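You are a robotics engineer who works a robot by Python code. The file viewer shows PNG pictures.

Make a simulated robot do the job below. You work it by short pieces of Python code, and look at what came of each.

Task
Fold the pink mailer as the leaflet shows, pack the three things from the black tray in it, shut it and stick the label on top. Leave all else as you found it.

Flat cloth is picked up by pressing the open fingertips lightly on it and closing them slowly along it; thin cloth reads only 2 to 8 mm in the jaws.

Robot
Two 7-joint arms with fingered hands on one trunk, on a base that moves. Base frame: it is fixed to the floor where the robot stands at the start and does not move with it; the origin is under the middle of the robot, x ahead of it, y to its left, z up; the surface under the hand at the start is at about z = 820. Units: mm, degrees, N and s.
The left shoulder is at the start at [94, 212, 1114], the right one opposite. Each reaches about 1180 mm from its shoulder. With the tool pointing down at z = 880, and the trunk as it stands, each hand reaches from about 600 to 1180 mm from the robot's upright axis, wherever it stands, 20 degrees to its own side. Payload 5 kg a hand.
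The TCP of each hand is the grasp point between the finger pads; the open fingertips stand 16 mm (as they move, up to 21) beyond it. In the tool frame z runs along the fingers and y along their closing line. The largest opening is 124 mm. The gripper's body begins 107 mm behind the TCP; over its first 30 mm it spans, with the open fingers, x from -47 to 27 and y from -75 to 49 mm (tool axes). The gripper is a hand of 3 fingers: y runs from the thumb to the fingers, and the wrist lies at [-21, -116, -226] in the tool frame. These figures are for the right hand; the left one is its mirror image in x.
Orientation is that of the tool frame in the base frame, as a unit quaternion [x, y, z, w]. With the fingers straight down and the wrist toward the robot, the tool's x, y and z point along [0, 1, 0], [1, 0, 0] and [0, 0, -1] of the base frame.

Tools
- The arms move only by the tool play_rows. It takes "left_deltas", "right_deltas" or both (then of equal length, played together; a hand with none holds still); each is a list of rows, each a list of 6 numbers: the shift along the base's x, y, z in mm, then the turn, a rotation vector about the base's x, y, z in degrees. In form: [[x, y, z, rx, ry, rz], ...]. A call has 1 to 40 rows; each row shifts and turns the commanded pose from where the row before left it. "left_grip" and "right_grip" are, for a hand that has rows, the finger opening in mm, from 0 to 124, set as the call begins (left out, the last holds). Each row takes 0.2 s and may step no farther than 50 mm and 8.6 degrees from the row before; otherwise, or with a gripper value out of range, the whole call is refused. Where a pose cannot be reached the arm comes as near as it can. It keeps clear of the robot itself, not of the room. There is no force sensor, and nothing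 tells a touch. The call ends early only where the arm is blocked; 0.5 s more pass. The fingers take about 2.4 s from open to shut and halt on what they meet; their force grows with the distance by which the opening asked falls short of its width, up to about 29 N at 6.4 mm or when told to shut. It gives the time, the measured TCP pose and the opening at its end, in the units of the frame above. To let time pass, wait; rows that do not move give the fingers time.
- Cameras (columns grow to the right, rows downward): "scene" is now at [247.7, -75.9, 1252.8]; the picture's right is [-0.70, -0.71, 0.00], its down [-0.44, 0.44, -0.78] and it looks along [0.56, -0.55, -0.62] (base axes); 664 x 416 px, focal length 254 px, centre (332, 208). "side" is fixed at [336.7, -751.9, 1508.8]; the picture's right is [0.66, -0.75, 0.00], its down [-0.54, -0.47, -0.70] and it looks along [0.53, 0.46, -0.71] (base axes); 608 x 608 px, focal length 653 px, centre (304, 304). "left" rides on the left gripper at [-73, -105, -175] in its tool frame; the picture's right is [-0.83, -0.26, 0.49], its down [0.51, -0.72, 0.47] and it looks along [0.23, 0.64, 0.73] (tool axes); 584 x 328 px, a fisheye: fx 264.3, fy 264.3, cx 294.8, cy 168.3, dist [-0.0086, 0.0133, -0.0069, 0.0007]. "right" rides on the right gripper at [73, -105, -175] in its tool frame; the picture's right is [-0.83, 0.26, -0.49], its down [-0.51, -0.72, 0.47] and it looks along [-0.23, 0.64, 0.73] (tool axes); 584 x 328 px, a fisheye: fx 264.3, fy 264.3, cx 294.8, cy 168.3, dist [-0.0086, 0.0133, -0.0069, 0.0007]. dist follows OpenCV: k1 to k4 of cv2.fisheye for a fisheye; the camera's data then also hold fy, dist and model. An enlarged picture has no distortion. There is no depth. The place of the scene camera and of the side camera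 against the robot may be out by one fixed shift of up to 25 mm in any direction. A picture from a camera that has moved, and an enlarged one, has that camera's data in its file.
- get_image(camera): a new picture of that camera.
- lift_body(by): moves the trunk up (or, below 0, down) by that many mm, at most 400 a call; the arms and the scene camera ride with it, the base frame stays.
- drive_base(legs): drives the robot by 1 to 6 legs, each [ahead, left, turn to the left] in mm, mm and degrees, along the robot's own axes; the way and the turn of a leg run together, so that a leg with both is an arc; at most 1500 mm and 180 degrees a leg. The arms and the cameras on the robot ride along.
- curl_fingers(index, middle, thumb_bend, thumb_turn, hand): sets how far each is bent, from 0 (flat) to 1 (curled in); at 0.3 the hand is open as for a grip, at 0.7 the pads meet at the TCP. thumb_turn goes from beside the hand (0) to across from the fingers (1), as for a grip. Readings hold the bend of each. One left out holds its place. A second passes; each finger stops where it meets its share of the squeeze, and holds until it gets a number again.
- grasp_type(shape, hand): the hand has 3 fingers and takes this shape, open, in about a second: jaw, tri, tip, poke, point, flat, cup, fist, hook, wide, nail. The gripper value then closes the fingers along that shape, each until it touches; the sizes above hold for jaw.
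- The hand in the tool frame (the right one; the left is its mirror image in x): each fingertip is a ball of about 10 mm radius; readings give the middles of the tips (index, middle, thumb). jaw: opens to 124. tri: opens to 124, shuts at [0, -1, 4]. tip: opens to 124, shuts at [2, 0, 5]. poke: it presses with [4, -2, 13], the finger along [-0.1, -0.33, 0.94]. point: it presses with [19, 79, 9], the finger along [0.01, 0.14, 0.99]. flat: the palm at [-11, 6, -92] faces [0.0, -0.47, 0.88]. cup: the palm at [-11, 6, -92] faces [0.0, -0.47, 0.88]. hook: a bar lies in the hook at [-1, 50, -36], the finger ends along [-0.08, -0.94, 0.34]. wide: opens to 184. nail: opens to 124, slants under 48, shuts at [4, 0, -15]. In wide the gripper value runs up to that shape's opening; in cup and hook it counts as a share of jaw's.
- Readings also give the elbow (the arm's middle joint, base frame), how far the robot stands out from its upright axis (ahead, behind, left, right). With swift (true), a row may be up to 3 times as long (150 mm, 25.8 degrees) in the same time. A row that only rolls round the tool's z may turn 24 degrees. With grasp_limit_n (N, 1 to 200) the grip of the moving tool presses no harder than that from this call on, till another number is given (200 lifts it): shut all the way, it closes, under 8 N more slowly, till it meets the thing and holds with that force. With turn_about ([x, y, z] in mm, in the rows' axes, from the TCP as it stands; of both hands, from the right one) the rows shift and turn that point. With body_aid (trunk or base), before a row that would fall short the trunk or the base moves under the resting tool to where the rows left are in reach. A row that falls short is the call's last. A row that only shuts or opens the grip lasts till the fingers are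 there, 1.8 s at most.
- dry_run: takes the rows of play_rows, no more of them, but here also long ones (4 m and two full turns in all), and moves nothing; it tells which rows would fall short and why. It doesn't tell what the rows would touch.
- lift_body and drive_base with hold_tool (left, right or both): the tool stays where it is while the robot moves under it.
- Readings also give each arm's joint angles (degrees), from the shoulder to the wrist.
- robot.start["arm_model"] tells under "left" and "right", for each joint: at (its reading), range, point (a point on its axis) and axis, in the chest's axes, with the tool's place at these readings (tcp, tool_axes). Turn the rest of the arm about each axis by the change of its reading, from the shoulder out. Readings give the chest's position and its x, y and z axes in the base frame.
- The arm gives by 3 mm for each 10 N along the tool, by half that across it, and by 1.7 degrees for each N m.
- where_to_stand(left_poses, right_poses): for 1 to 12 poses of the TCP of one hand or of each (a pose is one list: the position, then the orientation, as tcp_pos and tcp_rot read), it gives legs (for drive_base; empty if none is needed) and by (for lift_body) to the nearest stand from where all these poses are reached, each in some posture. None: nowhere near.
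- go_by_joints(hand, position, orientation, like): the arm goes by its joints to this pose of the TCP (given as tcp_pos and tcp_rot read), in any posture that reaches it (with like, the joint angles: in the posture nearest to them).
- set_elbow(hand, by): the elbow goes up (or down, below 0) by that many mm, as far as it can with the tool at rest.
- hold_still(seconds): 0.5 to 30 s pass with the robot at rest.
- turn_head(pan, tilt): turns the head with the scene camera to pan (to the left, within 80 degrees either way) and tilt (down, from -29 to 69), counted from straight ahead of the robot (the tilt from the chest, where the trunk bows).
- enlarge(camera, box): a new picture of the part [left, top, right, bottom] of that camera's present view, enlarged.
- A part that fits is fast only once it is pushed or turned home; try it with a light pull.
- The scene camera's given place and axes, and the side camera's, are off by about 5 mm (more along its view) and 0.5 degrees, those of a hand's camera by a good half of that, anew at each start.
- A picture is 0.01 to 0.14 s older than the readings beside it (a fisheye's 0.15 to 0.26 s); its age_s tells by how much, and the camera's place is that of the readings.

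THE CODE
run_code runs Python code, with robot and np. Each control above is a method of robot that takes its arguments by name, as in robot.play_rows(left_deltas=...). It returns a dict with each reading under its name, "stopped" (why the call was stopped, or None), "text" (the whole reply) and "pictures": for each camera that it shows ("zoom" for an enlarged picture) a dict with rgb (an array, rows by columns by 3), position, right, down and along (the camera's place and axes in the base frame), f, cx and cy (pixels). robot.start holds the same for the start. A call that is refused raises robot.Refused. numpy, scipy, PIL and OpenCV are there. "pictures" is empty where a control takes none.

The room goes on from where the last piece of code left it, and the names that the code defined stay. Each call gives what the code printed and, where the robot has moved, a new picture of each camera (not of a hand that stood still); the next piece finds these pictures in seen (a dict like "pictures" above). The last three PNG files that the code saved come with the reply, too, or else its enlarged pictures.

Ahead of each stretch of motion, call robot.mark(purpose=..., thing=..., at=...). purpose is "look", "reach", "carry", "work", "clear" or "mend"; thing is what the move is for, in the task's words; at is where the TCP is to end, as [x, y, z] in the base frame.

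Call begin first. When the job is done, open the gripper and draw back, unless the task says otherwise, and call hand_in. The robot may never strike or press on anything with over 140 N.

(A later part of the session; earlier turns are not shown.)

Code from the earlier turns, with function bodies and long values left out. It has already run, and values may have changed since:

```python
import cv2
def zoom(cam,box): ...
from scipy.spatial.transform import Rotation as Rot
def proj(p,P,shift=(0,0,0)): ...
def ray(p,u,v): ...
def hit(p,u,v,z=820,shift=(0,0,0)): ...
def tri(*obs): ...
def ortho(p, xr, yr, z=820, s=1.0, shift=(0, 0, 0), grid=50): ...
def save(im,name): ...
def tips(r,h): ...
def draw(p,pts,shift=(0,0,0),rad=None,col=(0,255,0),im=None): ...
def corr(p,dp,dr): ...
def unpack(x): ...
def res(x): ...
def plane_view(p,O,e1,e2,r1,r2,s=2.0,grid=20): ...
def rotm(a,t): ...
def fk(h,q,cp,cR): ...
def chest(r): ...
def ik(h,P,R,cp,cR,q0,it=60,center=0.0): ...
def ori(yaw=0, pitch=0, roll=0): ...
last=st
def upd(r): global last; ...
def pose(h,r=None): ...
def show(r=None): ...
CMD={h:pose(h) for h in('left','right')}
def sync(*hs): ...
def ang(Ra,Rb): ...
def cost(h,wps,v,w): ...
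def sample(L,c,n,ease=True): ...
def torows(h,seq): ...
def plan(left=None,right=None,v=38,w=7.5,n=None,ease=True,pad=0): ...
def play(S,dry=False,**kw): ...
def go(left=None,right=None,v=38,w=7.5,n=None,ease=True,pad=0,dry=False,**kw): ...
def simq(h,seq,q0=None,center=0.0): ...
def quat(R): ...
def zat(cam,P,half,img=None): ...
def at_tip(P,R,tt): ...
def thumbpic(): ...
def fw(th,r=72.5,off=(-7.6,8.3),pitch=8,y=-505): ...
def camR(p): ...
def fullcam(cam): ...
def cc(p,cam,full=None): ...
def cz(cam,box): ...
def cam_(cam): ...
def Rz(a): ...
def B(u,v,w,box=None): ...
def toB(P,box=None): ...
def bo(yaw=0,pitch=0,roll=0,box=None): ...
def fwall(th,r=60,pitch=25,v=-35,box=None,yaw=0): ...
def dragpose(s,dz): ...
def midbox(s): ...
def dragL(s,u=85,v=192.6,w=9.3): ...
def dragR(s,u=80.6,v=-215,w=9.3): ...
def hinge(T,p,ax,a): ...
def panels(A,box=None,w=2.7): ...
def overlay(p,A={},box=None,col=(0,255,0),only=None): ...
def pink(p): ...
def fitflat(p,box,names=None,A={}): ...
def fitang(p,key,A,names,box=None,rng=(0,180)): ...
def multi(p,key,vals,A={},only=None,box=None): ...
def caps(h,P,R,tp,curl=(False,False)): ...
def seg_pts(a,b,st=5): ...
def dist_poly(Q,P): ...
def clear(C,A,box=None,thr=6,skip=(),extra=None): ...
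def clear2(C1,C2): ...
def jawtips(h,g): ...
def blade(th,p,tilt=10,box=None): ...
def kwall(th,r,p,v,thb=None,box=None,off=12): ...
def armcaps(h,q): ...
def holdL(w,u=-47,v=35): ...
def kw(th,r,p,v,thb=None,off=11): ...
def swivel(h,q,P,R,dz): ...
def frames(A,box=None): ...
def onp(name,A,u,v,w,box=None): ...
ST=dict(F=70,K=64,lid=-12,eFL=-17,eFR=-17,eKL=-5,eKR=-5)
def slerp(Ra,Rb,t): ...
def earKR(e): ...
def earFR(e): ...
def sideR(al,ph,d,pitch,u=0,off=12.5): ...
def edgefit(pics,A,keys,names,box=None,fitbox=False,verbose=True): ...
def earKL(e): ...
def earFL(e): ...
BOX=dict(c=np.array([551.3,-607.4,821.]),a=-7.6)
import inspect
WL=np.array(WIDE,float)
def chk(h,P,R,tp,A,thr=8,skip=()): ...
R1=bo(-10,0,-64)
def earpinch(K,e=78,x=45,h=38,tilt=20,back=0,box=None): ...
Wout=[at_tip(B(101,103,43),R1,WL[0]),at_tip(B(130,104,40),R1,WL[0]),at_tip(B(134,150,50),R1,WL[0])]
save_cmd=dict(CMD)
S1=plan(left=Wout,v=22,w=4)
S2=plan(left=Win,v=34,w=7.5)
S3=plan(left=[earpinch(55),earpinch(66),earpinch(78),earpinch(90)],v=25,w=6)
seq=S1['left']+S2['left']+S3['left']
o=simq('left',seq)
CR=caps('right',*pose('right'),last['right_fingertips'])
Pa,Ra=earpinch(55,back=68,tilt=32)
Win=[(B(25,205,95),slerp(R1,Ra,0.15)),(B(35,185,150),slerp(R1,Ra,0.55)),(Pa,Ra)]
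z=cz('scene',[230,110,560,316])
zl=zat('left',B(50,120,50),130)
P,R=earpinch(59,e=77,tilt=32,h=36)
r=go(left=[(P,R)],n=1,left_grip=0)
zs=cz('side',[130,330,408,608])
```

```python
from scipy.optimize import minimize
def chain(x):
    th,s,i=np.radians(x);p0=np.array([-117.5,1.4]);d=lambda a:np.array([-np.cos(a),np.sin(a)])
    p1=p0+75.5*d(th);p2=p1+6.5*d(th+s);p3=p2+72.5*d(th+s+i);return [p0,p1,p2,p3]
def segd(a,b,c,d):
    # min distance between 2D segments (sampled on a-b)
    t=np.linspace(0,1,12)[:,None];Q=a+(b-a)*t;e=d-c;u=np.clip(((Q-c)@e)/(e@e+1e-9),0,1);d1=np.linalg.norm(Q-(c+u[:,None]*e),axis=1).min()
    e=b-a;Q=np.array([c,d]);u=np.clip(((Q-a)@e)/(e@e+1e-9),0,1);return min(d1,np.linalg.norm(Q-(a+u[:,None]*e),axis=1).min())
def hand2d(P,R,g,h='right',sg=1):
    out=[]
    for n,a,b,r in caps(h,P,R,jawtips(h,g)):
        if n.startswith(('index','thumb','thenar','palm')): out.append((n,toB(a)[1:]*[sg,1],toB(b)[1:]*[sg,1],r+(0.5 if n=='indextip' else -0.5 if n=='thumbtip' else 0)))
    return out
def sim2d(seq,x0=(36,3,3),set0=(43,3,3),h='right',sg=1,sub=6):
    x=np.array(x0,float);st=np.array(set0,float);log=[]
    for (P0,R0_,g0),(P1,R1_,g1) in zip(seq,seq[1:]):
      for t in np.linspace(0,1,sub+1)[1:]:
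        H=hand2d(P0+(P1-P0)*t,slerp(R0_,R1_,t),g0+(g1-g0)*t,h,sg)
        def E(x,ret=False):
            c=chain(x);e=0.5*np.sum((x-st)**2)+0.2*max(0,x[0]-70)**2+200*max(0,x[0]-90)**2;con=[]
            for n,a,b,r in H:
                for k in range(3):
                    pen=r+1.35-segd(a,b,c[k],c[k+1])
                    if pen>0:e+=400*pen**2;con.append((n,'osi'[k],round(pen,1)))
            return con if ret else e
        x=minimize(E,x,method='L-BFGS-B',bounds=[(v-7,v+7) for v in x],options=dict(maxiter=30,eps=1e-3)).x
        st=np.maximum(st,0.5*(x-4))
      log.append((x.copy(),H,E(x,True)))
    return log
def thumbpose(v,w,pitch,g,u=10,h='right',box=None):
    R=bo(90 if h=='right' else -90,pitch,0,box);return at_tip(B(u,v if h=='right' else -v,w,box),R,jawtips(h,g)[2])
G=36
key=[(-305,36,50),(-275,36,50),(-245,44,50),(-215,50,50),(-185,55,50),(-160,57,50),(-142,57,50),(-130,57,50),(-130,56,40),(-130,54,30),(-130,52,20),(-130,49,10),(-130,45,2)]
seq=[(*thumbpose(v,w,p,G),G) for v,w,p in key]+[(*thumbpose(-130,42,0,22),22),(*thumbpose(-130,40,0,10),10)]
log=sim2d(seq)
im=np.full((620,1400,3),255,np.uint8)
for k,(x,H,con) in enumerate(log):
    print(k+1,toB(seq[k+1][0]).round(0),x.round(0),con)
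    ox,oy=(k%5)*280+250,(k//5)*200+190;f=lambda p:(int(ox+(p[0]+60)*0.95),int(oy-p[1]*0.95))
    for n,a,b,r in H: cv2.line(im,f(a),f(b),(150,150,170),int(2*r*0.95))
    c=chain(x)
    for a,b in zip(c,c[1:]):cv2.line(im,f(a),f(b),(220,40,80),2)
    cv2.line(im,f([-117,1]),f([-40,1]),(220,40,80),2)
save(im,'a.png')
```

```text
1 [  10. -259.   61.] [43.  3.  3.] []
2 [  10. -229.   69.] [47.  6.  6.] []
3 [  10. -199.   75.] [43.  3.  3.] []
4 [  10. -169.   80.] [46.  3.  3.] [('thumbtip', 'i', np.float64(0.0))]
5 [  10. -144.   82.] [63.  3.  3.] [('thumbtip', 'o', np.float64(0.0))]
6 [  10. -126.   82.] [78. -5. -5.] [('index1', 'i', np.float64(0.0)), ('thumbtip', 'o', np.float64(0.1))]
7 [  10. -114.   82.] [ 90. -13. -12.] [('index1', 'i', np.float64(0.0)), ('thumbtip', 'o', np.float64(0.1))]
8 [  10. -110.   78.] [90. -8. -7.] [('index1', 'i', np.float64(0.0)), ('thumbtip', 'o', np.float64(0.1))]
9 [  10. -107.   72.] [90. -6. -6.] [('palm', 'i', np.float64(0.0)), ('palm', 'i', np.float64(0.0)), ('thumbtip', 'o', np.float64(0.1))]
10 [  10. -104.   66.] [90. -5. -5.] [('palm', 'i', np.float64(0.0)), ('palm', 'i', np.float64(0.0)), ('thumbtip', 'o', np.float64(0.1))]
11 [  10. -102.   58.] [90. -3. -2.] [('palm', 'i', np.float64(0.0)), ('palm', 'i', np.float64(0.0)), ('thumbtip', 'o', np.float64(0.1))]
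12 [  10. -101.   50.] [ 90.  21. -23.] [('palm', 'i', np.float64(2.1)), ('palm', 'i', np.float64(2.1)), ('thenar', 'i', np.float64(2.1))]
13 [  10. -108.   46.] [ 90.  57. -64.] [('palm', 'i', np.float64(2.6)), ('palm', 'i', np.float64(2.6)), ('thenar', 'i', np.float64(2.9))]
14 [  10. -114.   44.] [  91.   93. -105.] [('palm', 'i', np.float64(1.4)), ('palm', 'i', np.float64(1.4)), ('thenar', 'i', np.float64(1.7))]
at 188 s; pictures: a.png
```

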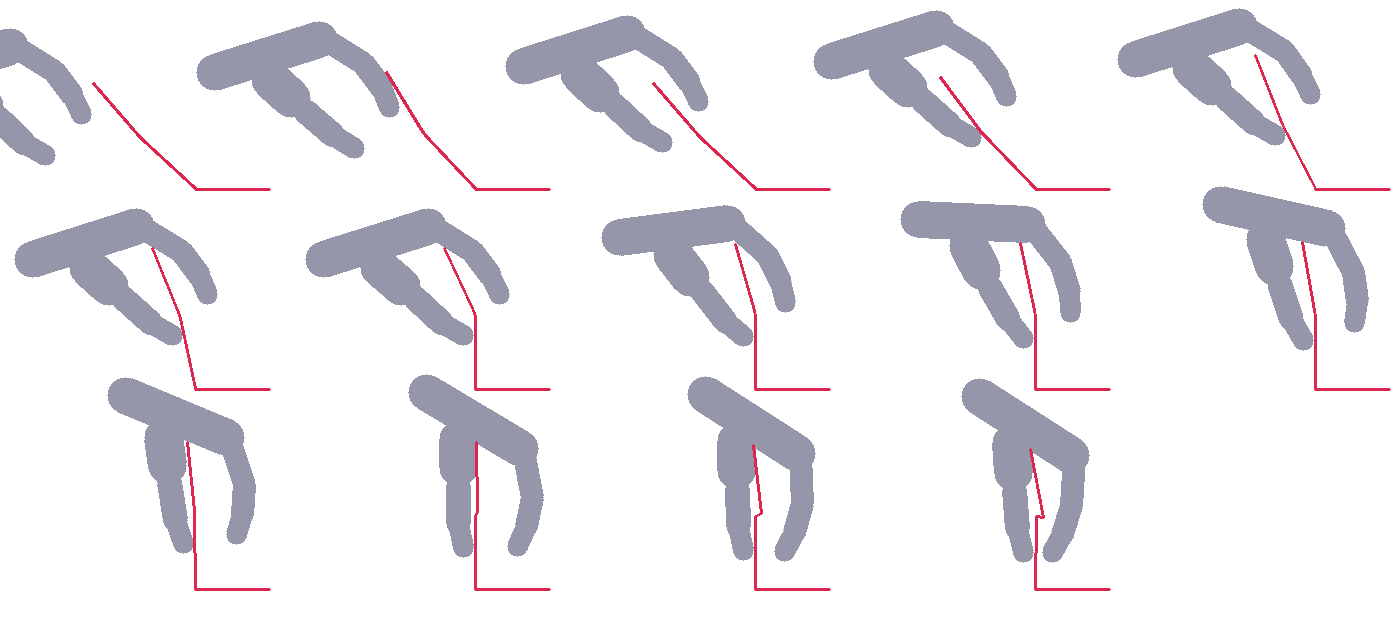

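```python
def sim2d(seq,x0=(36,3,3),set0=(40,3,3),h='right',sg=1,sub=10):
    x=np.array(x0,float);st=np.array(set0,float);log=[]
    for (P0,R0_,g0),(P1,R1_,g1) in zip(seq,seq[1:]):
      for t in np.linspace(0,1,sub+1)[1:]:
        H=hand2d(P0+(P1-P0)*t,slerp(R0_,R1_,t),g0+(g1-g0)*t,h,sg)
        Q=np.vstack([np.linspace(a,b,10) for n,a,b,r in H]);rr=np.repeat([r for n,a,b,r in H],10)+1.35;nm=np.repeat([n for n,a,b,r in H],10)
        def E(x,ret=False):
            c=chain(x);e=0.5*np.sum((x-st)**2)+0.2*max(0,x[0]-70)**2+200*max(0,x[0]-90)**2;con=[]
            for k in range(3):
                d=c[k+1]-c[k];L=np.linalg.norm(d);d=d/L;u=np.clip((Q-c[k])@d,0,L);pen=np.maximum(0,rr-np.linalg.norm(Q-c[k]-u[:,None]*d,axis=1))
                e+=200*np.sum(pen**2)
                if ret and pen.max()>0: con.append((str(nm[pen.argmax()]),'osi'[k],int(u[pen.argmax()]),round(float(pen.max()),1)))
            return con if ret else e
        for it in range(8):
            xn=minimize(E,x,method='L-BFGS-B',bounds=[(v-1.5,v+1.5) for v in x],options=dict(maxiter=25,eps=1e-4)).x
            dx=np.abs(xn-x).max();x=xn
            if dx<1.4:break
        st=np.maximum(st,0.5*(x-4))
      log.append((x.copy(),H,E(x,True)))
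    return log
def show2d(log,seq):
    im=np.full((620,1400,3),255,np.uint8)
    for k,(x,H,con) in enumerate(log[:15]):
        print(k+1,toB(seq[k+1][0]).round(0),x.round(0),con)
        ox,oy=(k%5)*280+250,(k//5)*200+190;f=lambda p:(int(ox+(p[0]+60)*0.95),int(oy-p[1]*0.95))
        for n,a,b,r in H: cv2.line(im,f(a),f(b),(150,150,170),int(2*r*0.95))
        c=chain(x)
        for a,b in zip(c,c[1:]):cv2.line(im,f(a),f(b),(220,40,80),2)
        cv2.line(im,f([-117,1]),f([-40,1]),(220,40,80),2)
    save(im,'a.png')
log=sim2d(seq);show2d(log,seq)
```

```text
1 [  10. -259.   61.] [40.  3.  3.] []
2 [  10. -229.   69.] [47.  6.  6.] [('index2', 'i', 61, 0.0)]
3 [  10. -199.   75.] [58.  9.  7.] [('indextip', 'i', 25, 0.0)]
4 [  10. -169.   80.] [74. 13.  9.] [('indextip', 'i', 16, 0.1)]
5 [  10. -144.   82.] [87. 20. 12.] [('indextip', 'i', 13, 0.1)]
6 [  10. -126.   82.] [89. 37. 26.] [('indextip', 'i', 17, 0.1)]
7 [  10. -114.   82.] [90. 41. 32.] [('thumbtip', 'o', 55, 0.1), ('indextip', 'i', 25, 0.1)]
8 [  10. -110.   78.] [90. 50. 41.] [('thumbtip', 'o', 54, 0.1), ('indextip', 'i', 26, 0.1)]
9 [  10. -107.   72.] [90. 58. 50.] [('thumbtip', 'o', 52, 0.1), ('indextip', 'i', 30, 0.1)]
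10 [  10. -104.   66.] [90. 64. 58.] [('thumbtip', 'o', 50, 0.2), ('indextip', 'i', 35, 0.1)]
11 [  10. -102.   58.] [90. 70. 65.] [('thumbtip', 'o', 47, 0.2), ('indextip', 'i', 42, 0.1)]
12 [  10. -101.   50.] [90. 73. 70.] [('thumbtip', 'o', 43, 0.2), ('indextip', 'i', 49, 0.1)]
13 [  10. -108.   46.] [89. 82. 79.] [('thumbtip', 'o', 40, 0.3), ('indextip', 'i', 43, 0.1)]
14 [  10. -114.   44.] [89. 89. 89.] [('thumbtip', 'o', 38, 0.4), ('indextip', 'i', 38, 0.2)]
at 188 s; pictures: a.png
```

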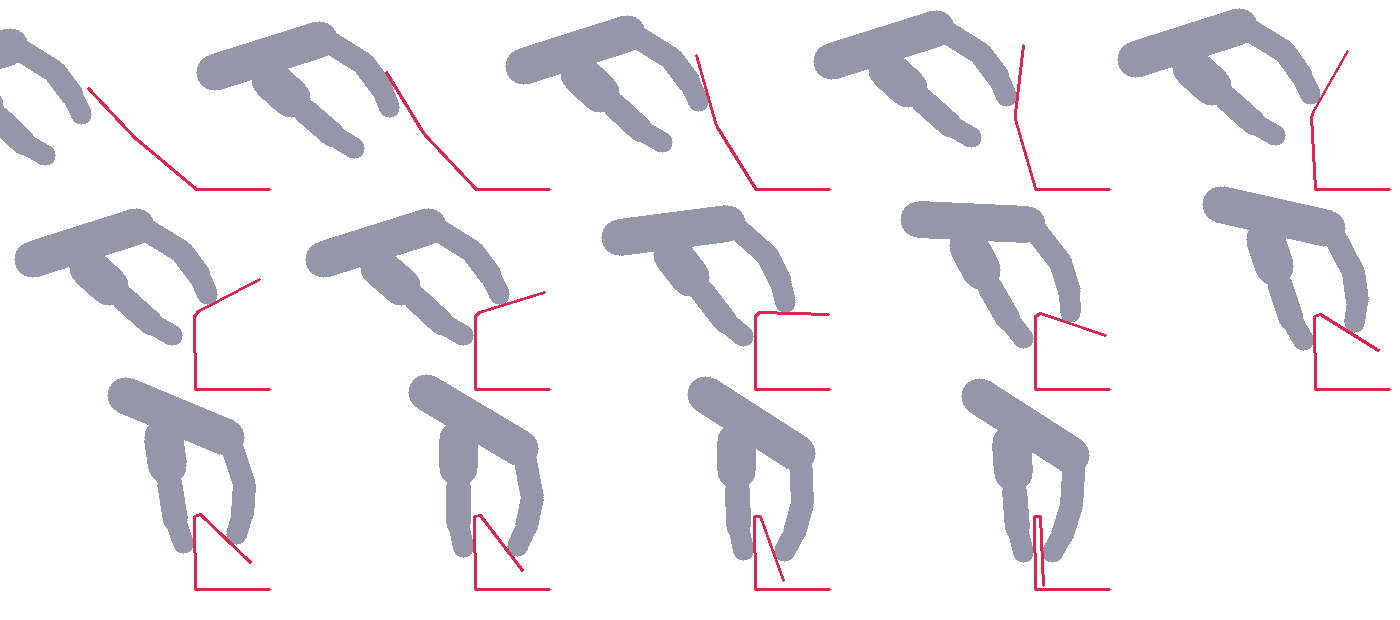

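```python
Pn,Rn=pose('right');print(toB(Pn))
UP=[(B(5,-45,70),bo(90,3)),(B(6,-70,125),bo(90,10)),(B(8,-170,150),bo(90,24)),(B(10,-262,135),bo(90,40)),thumbpose(-312,50,48,G)]
ROLL=[thumbpose(v,w,p,G) for v,w,p in[(-275,42,48),(-245,47,48),(-215,54,48),(-185,60,48),(-160,62,48),(-142,61,48),(-130,59,48),(-130,57,40),(-130,54,30),(-130,52,20),(-130,49,10),(-130,45,2)]]
sc=dict(CMD);Sa=plan(right=UP,v=36,w=7);CMD['right']=UP[-1];Sb=plan(right=ROLL,v=24,w=6);CMD.update(sc)
sq=Sa['right']+Sb['right'];o=simq('right',sq)
PL,RL=earpinch(90,e=77,tilt=32,h=36);CL=caps('left',PL,RL,jawtips('left',2))
for i,((p,R),(q,e,m,el)) in enumerate(zip(sq,o)):
    C=caps('right',p,R,last['right_fingertips'] if i<len(Sa['right']) else jawtips('right',G))+armcaps('right',q)
    A={**ST,'K':78,'oR':38} if i<len(Sa['right']) else {**ST,'K':90,'eKR':90,'eFR':90}
    print(i,toB(p).round(0),np.round(q),np.round(e,1),np.round(el),clear(C,A,thr=10,skip=('floor',) if i<len(Sa['right']) else ('oR','sR','iR')))
```

```text
[  5.6 -39.1  17.7]
0 [  5. -42.  28.] [ 80.  48. -36. 110.  92. -85. -39.] 0.0 [  241. -1024.   905.] {}
1 [  5. -44.  56.] [ 81.  49. -35. 110.  94. -85. -36.] 0.0 [  242. -1029.   913.] {}
2 [  5. -53.  87.] [ 82.  50. -32. 111.  97. -84. -35.] 0.0 [  238. -1036.   922.] {}
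3 [  6. -66. 117.] [ 81.  52. -29. 110. 101. -84. -36.] 0.0 [  230. -1045.   929.] {}
4 [  6. -94. 131.] [ 79.  54. -25. 109. 107. -83. -40.] 0.0 [  208. -1061.   931.] {}
5 [   7. -126.  139.] [ 75.  57. -20. 107. 112. -82. -45.] 0.0 [  183. -1075.   932.] {}
6 [   8. -158.  147.] [ 71.  59. -15. 105. 118. -81. -49.] 0.0 [  160. -1086.   932.] {}
7 [   8. -190.  147.] [ 65.  60. -10. 102. 124. -81. -55.] 0.0 [  136. -1094.   928.] {'thumbtip-iR': 3}
8 [   9. -223.  141.] [ 60.  61.  -6.  98. 129. -82. -61.] 0.0 [  116. -1097.   920.] {}
9 [  10. -255.  136.] [ 56.  60.  -1.  94. 134. -84. -65.] 0.0 [  101. -1097.   909.] {}
10 [  10. -275.  112.] [ 52.  59.   1.  91. 137. -86. -70.] 0.0 [   91. -1091.   892.] {}
11 [  10. -288.   87.] [ 50.  57.   3.  88. 138. -88. -73.] 0.0 [   85. -1083.   877.] {}
12 [  10. -296.   74.] [ 49.  56.   3.  86. 139. -89. -75.] 0.0 [   83. -1079.   869.] {}
13 [  10. -286.   72.] [ 49.  56.   3.  87. 139. -88. -75.] 0.0 [   83. -1077.   866.] {}
14 [  10. -267.   68.] [ 49.  55.   2.  89. 138. -86. -75.] 0.0 [   84. -1073.   860.] {}
15 [  10. -245.   68.] [ 49.  54.   1.  91. 137. -84. -74.] 0.0 [   87. -1069.   855.] {}
16 [  10. -224.   72.] [ 50.  53.   0.  93. 136. -82. -72.] 0.0 [   91. -1065.   851.] {}
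17 [  10. -202.   77.] [ 50.  53.  -1.  95. 135. -80. -71.] 0.0 [   96. -1061.   848.] {}
18 [  10. -180.   82.] [ 51.  52.  -2.  97. 134. -78. -69.] 0.0 [  101. -1057.   844.] {}
19 [  10. -158.   85.] [ 52.  51.  -4.  98. 133. -76. -68.] 0.0 [  108. -1052.   841.] {}
20 [  10. -136.   86.] [ 53.  50.  -5. 100. 132. -74. -67.] 0.0 [  114. -1047.   836.] {}
21 [  10. -114.   83.] [ 54.  49.  -7. 101. 130. -72. -66.] 0.0 [  120. -1040.   831.] {'thumbtip-eKR': 3}
22 [  10. -111.   80.] [ 56.  51. -10. 102. 127. -72. -63.] 0.0 [  127. -1050.   848.] {'thumbtip-eKR': 2}
23 [  10. -109.   77.] [ 59.  53. -12. 104. 123. -72. -60.] 0.0 [  134. -1059.   864.] {'thumbtip-eKR': 2}
24 [  10. -107.   73.] [ 62.  54. -16. 105. 119. -72. -57.] 0.0 [  143. -1065.   879.] {'thumbtip-eKR': 2}
25 [  10. -106.   69.] [ 65.  55. -19. 106. 115. -73. -54.] 0.0 [  153. -1069.   893.] {'thumbtip-eKR': 2}
26 [  10. -104.   66.] [ 68.  56. -22. 107. 111. -75. -51.] 0.0 [  165. -1070.   905.] {'thumbtip-eKR': 2}
27 [  10. -103.   62.] [ 72.  56. -26. 108. 107. -77. -47.] 0.0 [  177. -1070.   914.] {'thumbtip-eKR': 2}
28 [  10. -102.   57.] [ 75.  56. -29. 109. 103. -80. -44.] 0.0 [  190. -1067.   922.] {'thumbtip-eKR': 2}
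29 [  10. -101.   52.] [ 78.  55. -32. 109.  99. -82. -42.] 0.0 [  202. -1063.   928.] {'thumb2-eKR': 9, 'thumbtip-eKR': 2}
30 [  10. -101.   50.] [ 79.  55. -33. 109.  97. -84. -40.] 0.0 [  208. -1061.   930.] {'thumb2-eKR': 7, 'thumbtip-eKR': 2}
at 188 s; pictures: none, as the robot has not moved
```

```python
EP=lambda K: earpinch(K,e=77,tilt=32,h=36)
UP=[(B(5,-45,70),bo(90,3)),(B(6,-70,130),bo(90,10)),(B(8,-170,162),bo(90,24)),(B(10,-262,145),bo(90,40)),thumbpose(-312,50,48,G)]
Sl=plan(left=[EP(65),EP(71),EP(77)],n=5)['left'];Sr=plan(right=UP,v=38,w=7)['right']
Sr=[CMD['right']]*3+Sr;Sl=Sl+[Sl[-1]]*(len(Sr)-len(Sl))
robot.mark(purpose='reach',thing='right side wall of the pink mailer',at=UP[-1][0].tolist())
r=play({'left':Sl,'right':Sr})
r=upd(robot.grasp_type(shape='jaw',hand='right'));show()
ST.update(K=77,eKL=77)
z=cz('scene',[230,110,560,316]);save(overlay(z,ST),'a.png')
zr=zat('right',B(0,-150,50),160);save(overlay(zr,ST),'b.png')
zs=cz('side',[130,330,408,608]);save(overlay(zs,ST),'c.png')
```

```text
left at [ 609.7 -488.3  871.2] err [1.6 0.4 0.1] rot err 0.0 grip 0.1
right at [ 523.8 -901.8  887.3] err [ 1.7 -0.1 -7.9] rot err 0.4 grip 68.6
left [ 609.7 -488.3  871.1] grip 0.1 wide [0.71, 0.7, 0.7, 1.0] q [110.  39. -74. 104. 100. -60. -58.] elb [ 363.   18. 1022.] 
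   tips [[593.5, -487.9, 861.7], [621.9, -502.3, 873.3], [612.2, -479.4, 866.1]]
right [ 523.9 -902.1  887. ] grip 115.0 jaw [0.32, 0.33, 0.33, 0.97] q [ 49.  54.   5.  86. 137. -90. -74.] elb [   84. -1073.   860.] 
   tips [[522.2, -851.8, 935.1], [545.5, -855.0, 932.4], [517.7, -948.9, 833.2]]
t 193.0 base [-106.4, -467.9, 0.0] chest [-32.3, -469.5, 1127.4]
at 193 s; pictures: scene, right, left, side, a.png, b.png, c.png
```

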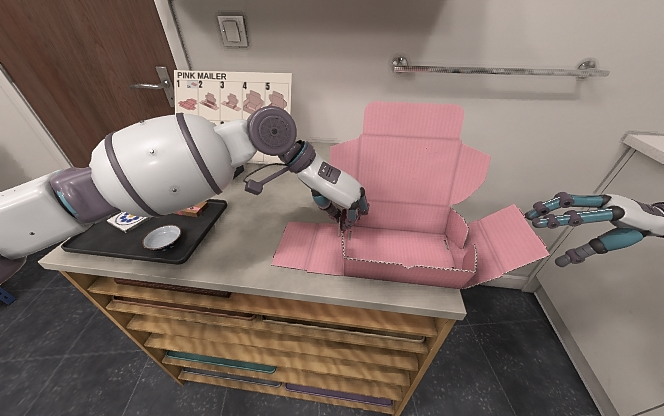

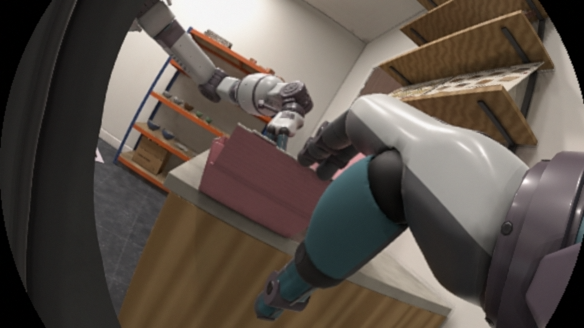

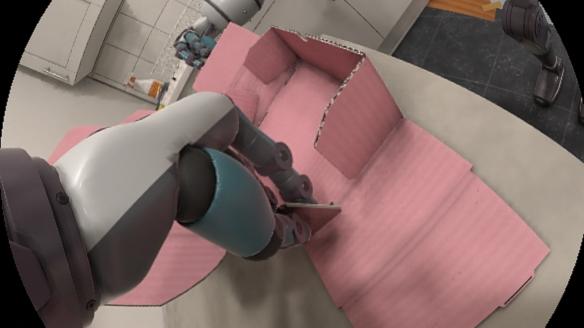

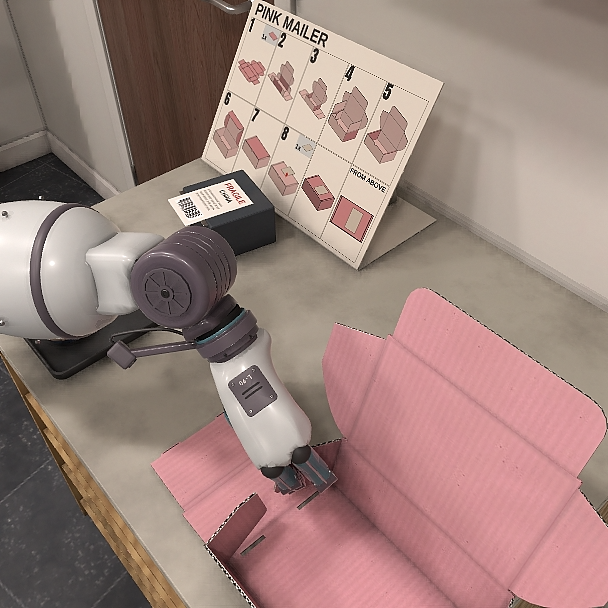

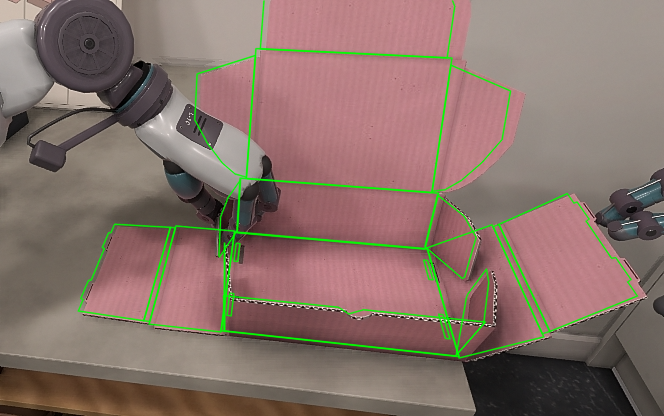

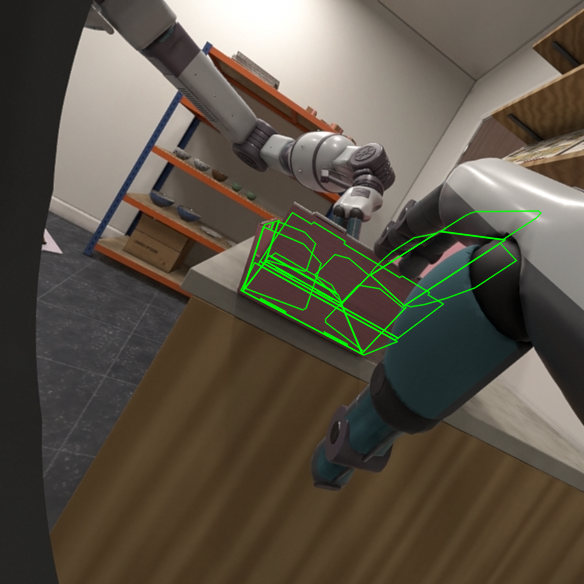

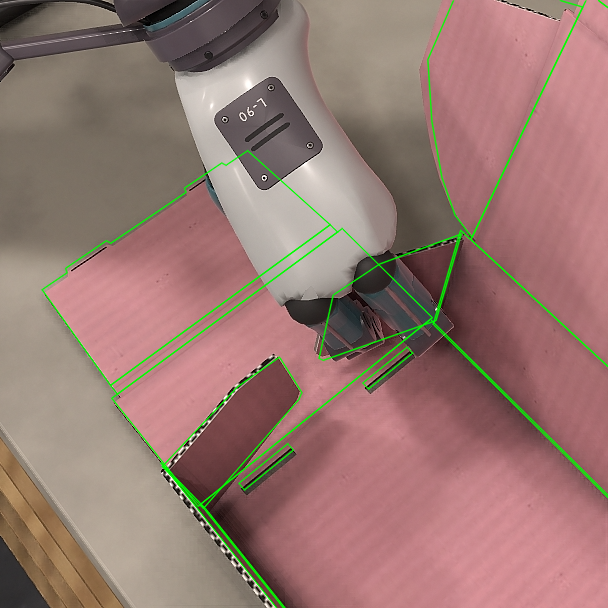

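```python
print(last['text'])
zl=zat('left',B(30,120,30),70);save(zl['rgb'],'b.png')
a,b=edgefit([z,zs],{**ST,'K':79},['K','lid','oR','F'],['oL','iL','iR','lid','dL','dR','tuck','F'],fitbox=True)
save(overlay(z,a,b),'a.png');save(overlay(zs,a,b),'c.png')
```

```text
time_s: 193.0
left_tcp_pos: [609.7, -488.3, 871.1]
left_tcp_rot: [0.971, -0.168, 0.162, 0.054]
left_grip_width: 0.1
left_shape: wide
left_bend: [0.71, 0.7, 0.7, 1.0]
left_fingertips: [[-17.7, 4.7, 4.0], [15.9, 9.1, 3.8], [-2.2, -9.4, 4.0]]
left_joint angles: [109.5, 39.2, -73.9, 103.6, 100.3, -59.6, -58.4]
left_elbow: [363.4, 17.5, 1022.2]
right_tcp_pos: [523.9, -902.1, 887.0]
right_tcp_rot: [0.063, 0.913, 0.402, 0.028]
right_grip_width: 115.0
right_shape: jaw
right_bend: [0.32, 0.33, 0.33, 0.97]
right_fingertips: [[8.6, 69.0, 4.1], [-14.9, 67.0, 5.9], [-0.3, -71.6, 1.5]]
right_joint angles: [48.9, 54.5, 4.6, 85.9, 137.1, -90.0, -74.5]
right_elbow: [84.4, -1073.3, 859.9]
trunk travel left (down, up): [-306.0, 258.0]
robot x, y, heading: [-106.4, -467.9, 0.0]
stands out: [773.0, 293.0, 574.0, 751.0]
chest position: [-32.3, -469.5, 1127.4]
chest axes: [[0.8222, 0.0004, -0.5691], [-0.0006, 1.0, -0.0001], [0.5691, 0.0005, 0.8222]]
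head pan, tilt: [0.0, 38.0]
{'K': np.float64(80.7), 'lid': np.float64(-8.8), 'oR': np.float64(37.5), 'F': np.float64(77.6)} {'c': array([ 550.6, -613.8,  821. ]), 'a': np.float64(-7.477105530018867)}
at 193 s; pictures: b.png, a.png, c.png
```

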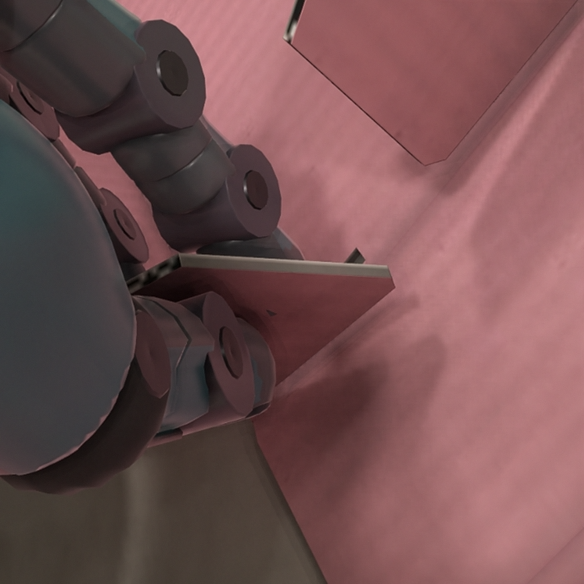

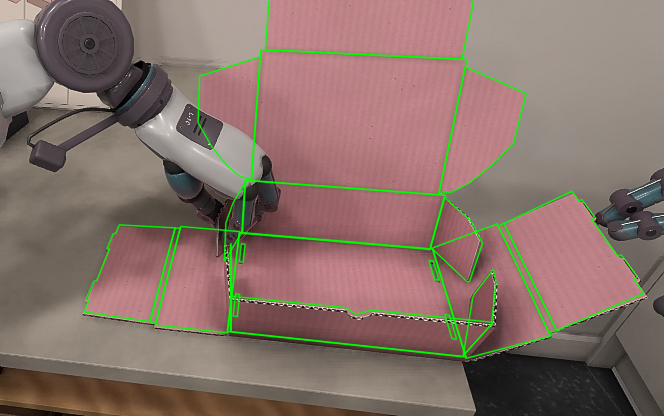

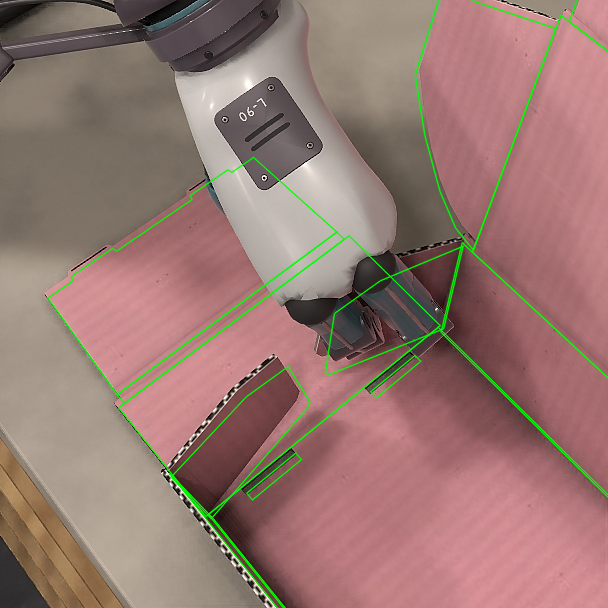

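```python
r=robot.dry_run(left_deltas=[[0]*6],right_deltas=[[0]*6]);print(r['text'])
for h in('left','right'):
    print(h,'measured',tips(last,h).round(1).tolist())
    P,R=CMD[h];print(h,'cmd',[(P+R@np.array(t)).round(1).tolist() for t in last[h+'_fingertips']])
z4=cz('side',[215,455,335,575]);save(z4['rgb'],'a.png')
z5=cz('scene',[265,195,385,290]);save(z5['rgb'],'b.png')
```

```text
every row is in reach
left fingertips at the last pose, as now bent (base frame): [[603.0, -494.0, 866.0], [621.0, -503.0, 873.0], [615.0, -482.0, 869.0]]
right fingertips at the last pose, as now bent (base frame): [[521.0, -848.0, 938.0], [545.0, -851.0, 937.0], [517.0, -947.0, 832.0]]
left measured [[593.5, -487.9, 861.7], [621.9, -502.3, 873.3], [612.2, -479.4, 866.1]]
left cmd [[591.9, -488.3, 861.7], [620.3, -502.8, 873.2], [610.6, -479.9, 866.1]]
right measured [[522.2, -851.8, 935.1], [545.5, -855.0, 932.4], [517.7, -948.9, 833.2]]
right cmd [[520.1, -851.8, 943.8], [543.4, -854.9, 941.1], [516.2, -948.1, 841.0]]
at 193 s; pictures: scene, side, a.png, b.png
```

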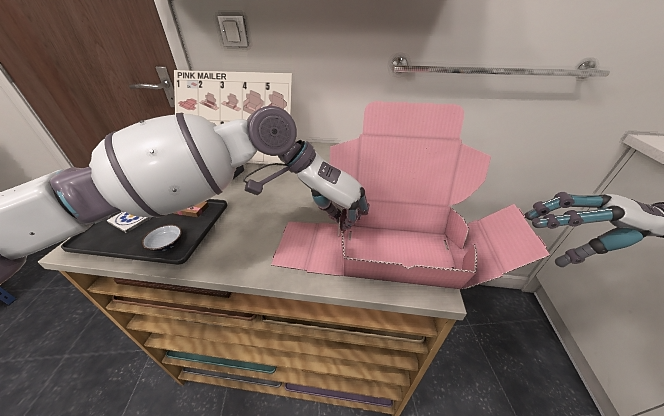

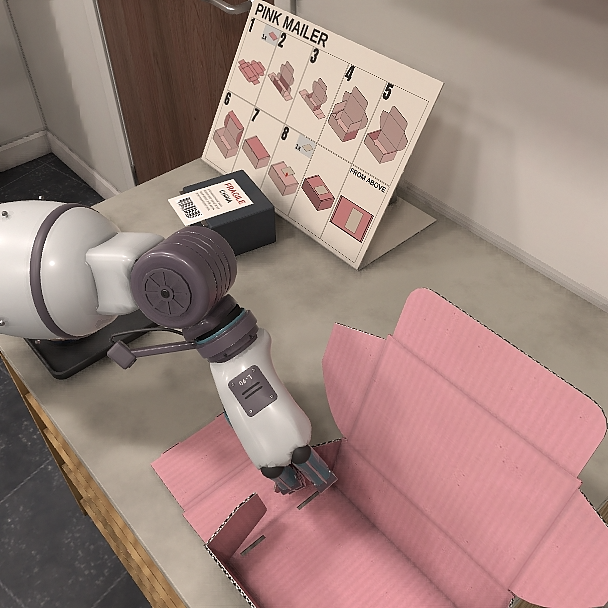

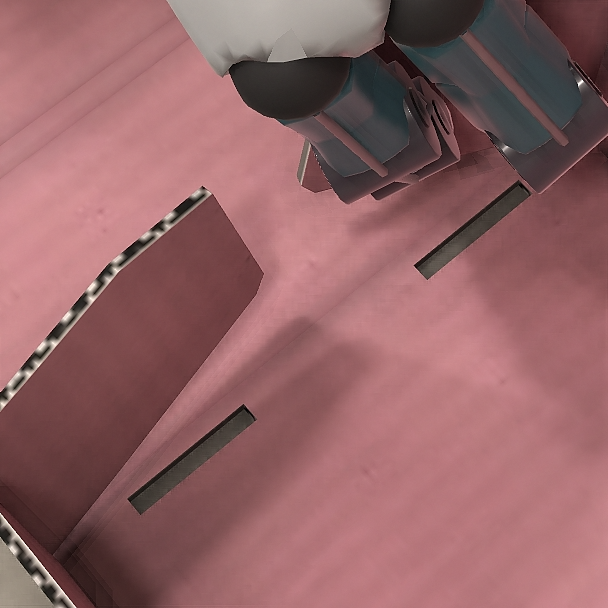

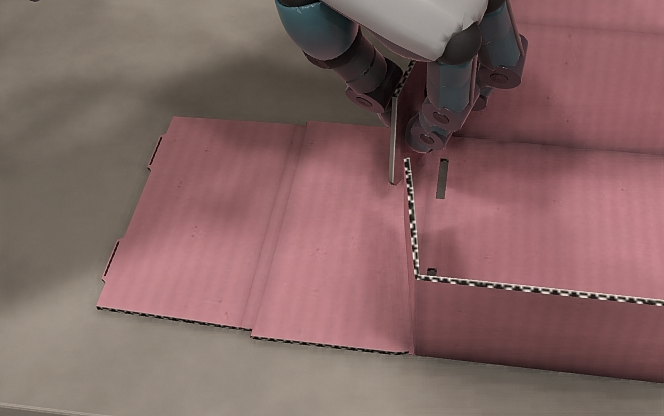

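```python
BOX=dict(c=np.array([550.8,-611.0,821]),a=-7.5);ST.update(K=80.5,lid=-9,oR=37.5,eFL=87)
sync()
def rotabout(P,R,pt,ax,deg):
    Q=Rot.from_rotvec(np.radians(deg)*np.array(ax)/np.linalg.norm(ax)).as_matrix();return pt+Q@(P-pt),Q@R
vax=Rz(BOX['a'])@[0,1,0];uax=Rz(BOX['a'])@[1,0,0]
L0=CMD['left']
Wr=[thumbpose(v,w,p,G) for v,w,p in[(-305,42,48),(-275,42,48),(-245,47,48),(-215,54,48),(-185,60,48),(-160,62,48),(-142,61,48),(-131,59,48)]]
Sr=[CMD['right']]*3+plan(right=Wr[:1],n=4,ease=False)['right']
sc=dict(CMD);CMD['right']=Wr[0];Sr+=plan(right=Wr[1:],v=18,w=6)['right'];CMD.update(sc)
Sl=[]
for p,R in Sr:
    v=toB(p)[1];t=np.clip((v+175)/(175-125),0,1);Sl.append(rotabout(*L0,B(76.5,0,1.4),-vax,8.5*t))
print(len(Sr),[toB(p).round(0).tolist() for p,R in Sr][::3])
robot.mark(purpose='work',thing='right side wall of the pink mailer',at=Wr[-1][0].tolist())
r=play({'left':Sl,'right':Sr},right_grip=G);show()
print([toB(t).round(0) for t in tips(last,'right')])
A={**ST,'K':89,'oR':89,'sR':40,'iR':32,'eFR':89,'eKR':89}
z=cz('scene',[300,170,520,308]);save(z['rgb'],'a.png')
zl=zat('left',B(0,-115,60),60);save(zl['rgb'],'b.png')
save(overlay(z,A),'c.png')
```

```text
19 [[11.0, -292.0, 66.0], [11.0, -291.0, 66.0], [10.0, -289.0, 66.0], [10.0, -250.0, 68.0], [10.0, -202.0, 78.0], [10.0, -153.0, 86.0], [10.0, -115.0, 83.0]]
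left at [ 603.4 -487.1  866.8] err [0.5 0.3 1.3] rot err 0.4 grip 0.1
right at [ 545.6 -725.1  907.2] err [-0.2  0.8  3. ] rot err 0.4 grip 35.7
left [ 603.4 -487.1  866.8] grip 0.1 wide [0.69, 0.71, 0.71, 1.0] q [109.  42. -75. 110.  92. -53. -57.] elb [ 346.   37. 1021.] 
   tips [[590.7, -492.1, 855.8], [615.8, -497.2, 872.4], [604.1, -476.9, 860.2]]
right [ 545.6 -725.1  907.2] grip 35.7 jaw [0.61, 0.59, 0.58, 1.0] q [ 54.  48.  -5. 101. 130. -74. -65.] elb [  121. -1037.   824.] 
   tips [[539.5, -704.8, 922.6], [563.3, -705.5, 924.6], [543.8, -742.0, 883.8]]
t 199.2 base [-106.4, -467.9, 0.0] chest [-33.4, -471.2, 1127.3]
[array([  1., -94., 102.]), array([ 25., -92., 104.]), array([  10., -131.,   63.])]
at 200 s; pictures: scene, right, left, side, a.png, b.png, c.png
```

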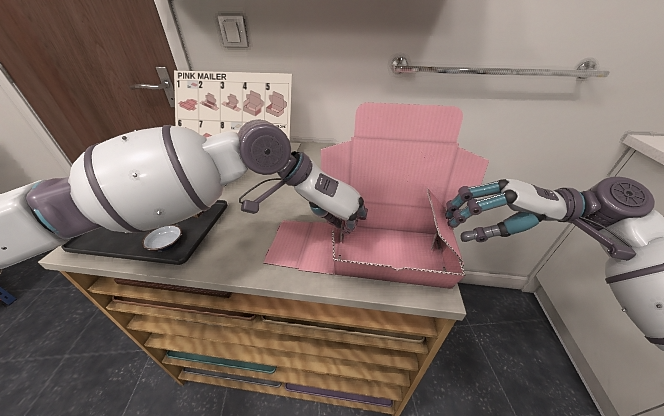

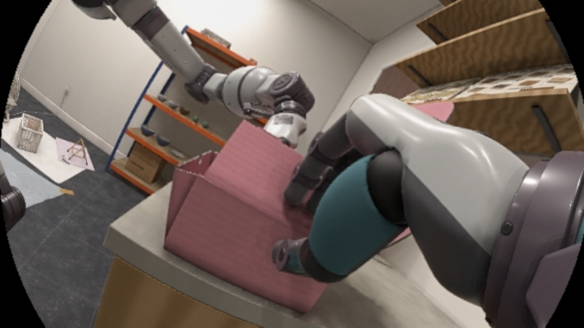

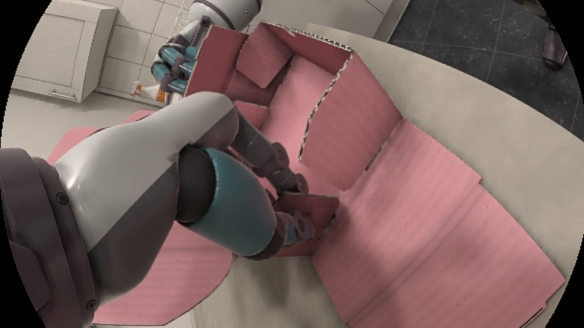

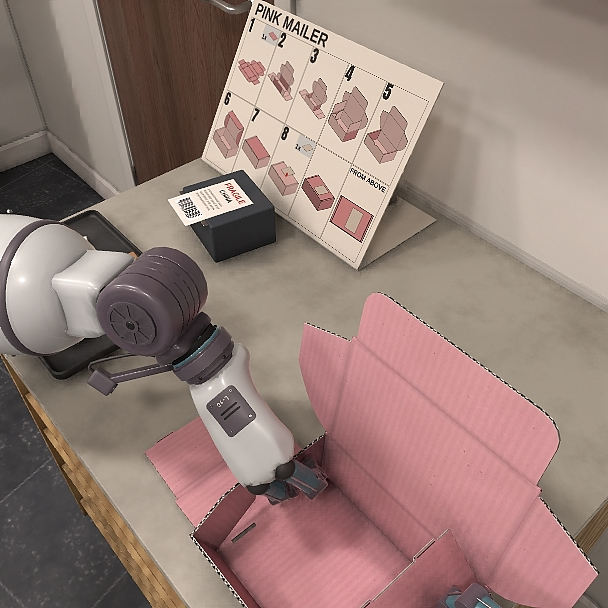

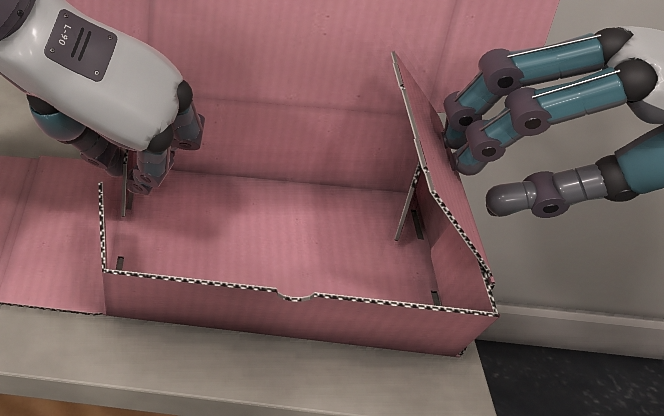

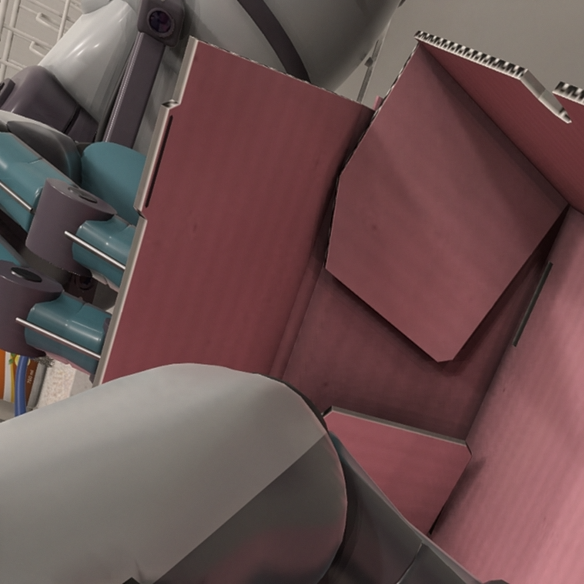

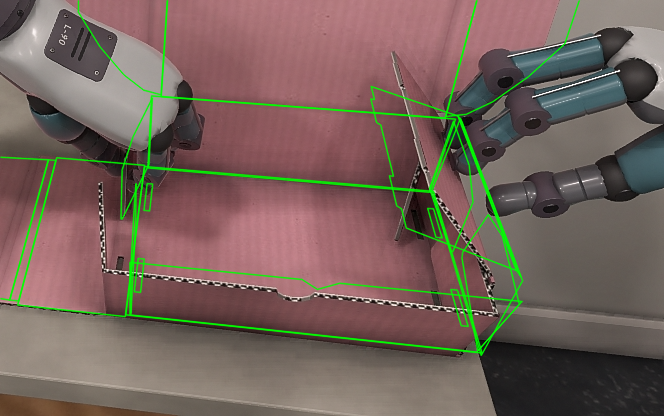

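```python
print(last['left_fingertips'])
z=cz('scene',[230,110,560,316]);zs=cz('side',[130,330,408,608])
b0=dict(c=np.array([549.,-592,821]),a=-7.5)
b=fitflat(z,b0,names=['oL','sL','iL'],A={**ST,'K':89,'oR':89,'sR':20,'iR':15})
A={**ST,'K':89,'F':78,'oR':90,'sR':22,'iR':12,'eFR':90,'eKR':102,'eKL':105,'lid':-8}
a,b2=edgefit([z,zs],A,['K','lid','F'],['oL','iL','lid','dL','dR','tuck','F'],box=b,fitbox=True)
save(overlay(z,a,b2),'a.png');save(overlay(zs,a,b2),'c.png')
zr=zat('right',B(0,-100,50),150);save(overlay(zr,a,b2,only=['oR','iR','sR','F']),'b.png')
```

```text
[[-14.2, 8.9, 5.1], [15.9, 5.3, 2.1], [-5.5, -9.9, 4.4]]
fit [ 550.1 -594.1] -8.74 0.51
{'K': np.float64(88.1), 'lid': np.float64(-7.2), 'F': np.float64(82.0)} {'c': array([ 551.1, -594.6,  821. ]), 'a': np.float64(-8.795287133724651)}
at 200 s; pictures: a.png, c.png, b.png
```

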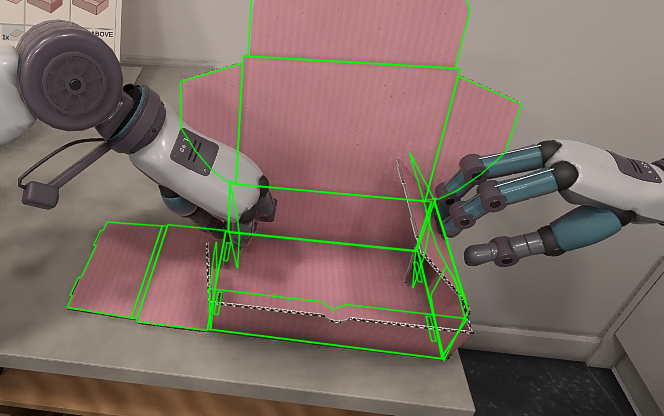

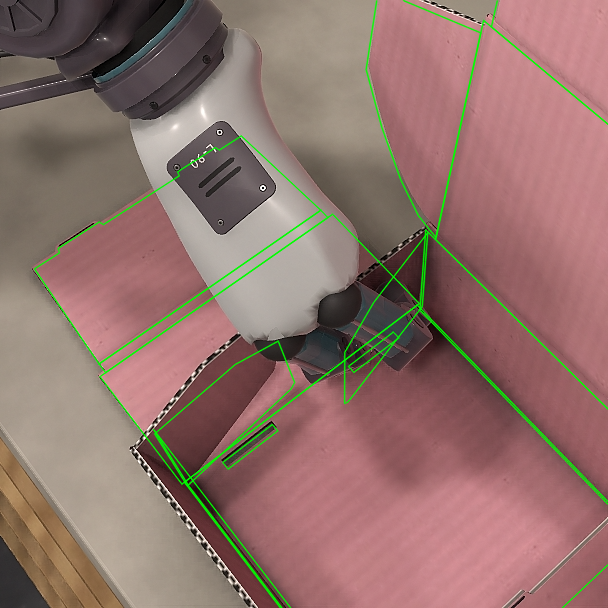

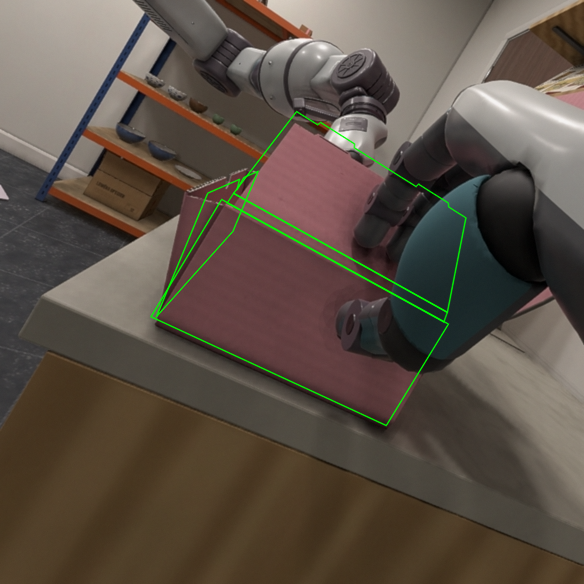

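```python
BOX=dict(c=np.array([551.0,-593.5,821]),a=-8.8);ST.update(K=88,F=73,lid=-7,oR=93,sR=23,iR=16,eFR=90,eKR=102,eKL=92,eFL=82)
print([toB(t).round(0) for t in tips(last,'right')])
G=46
Wr=[thumbpose(v,w,p,G,u=5) for v,w,p in[(-140,58,48),(-131,56,45),(-130.5,55,37),(-130.5,54,28)]]
r=go(right=Wr,v=8,w=4,right_grip=G);show()
print([toB(t).round(0) for t in tips(last,'right')])
A={**ST,'oR':90,'sR':50,'iR':45,'eKR':90}
z=cz('scene',[300,170,520,308]);save(z['rgb'],'a.png')
zl=zat('left',B(0,-115,60),60);save(zl['rgb'],'b.png')
save(overlay(z,A),'c.png')
```

```text
[array([   6., -112.,  102.]), array([  29., -109.,  104.]), array([  16., -148.,   63.])]
right at [ 538.6 -693.9  900.5] err [-1.7  1.5  6. ] rot err 1.1 grip 46.3
left [ 602.5 -487.8  864.5] grip 0.1 wide [0.7, 0.71, 0.71, 1.0] q [109.  42. -75. 110.  93. -54. -57.] elb [ 350.   41. 1019.] 
   tips [[594.4, -494.9, 857.4], [613.6, -497.4, 869.3], [606.0, -479.0, 860.9]]
right [ 538.6 -693.9  900.5] grip 46.3 jaw [0.55, 0.55, 0.55, 1.0] q [ 62.  54. -16. 109. 115. -71. -52.] elb [  146. -1063.   876.] 
   tips [[534.2, -662.6, 912.3], [559.2, -665.8, 913.6], [534.2, -721.5, 881.3]]
t 202.0 base [-106.5, -467.9, 0.0] chest [-34.4, -469.5, 1127.4]
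[array([ -6., -71.,  91.]), array([ 19., -70.,  93.]), array([   3., -129.,   60.])]
at 202 s; pictures: scene, right, side, a.png, b.png, c.png
```

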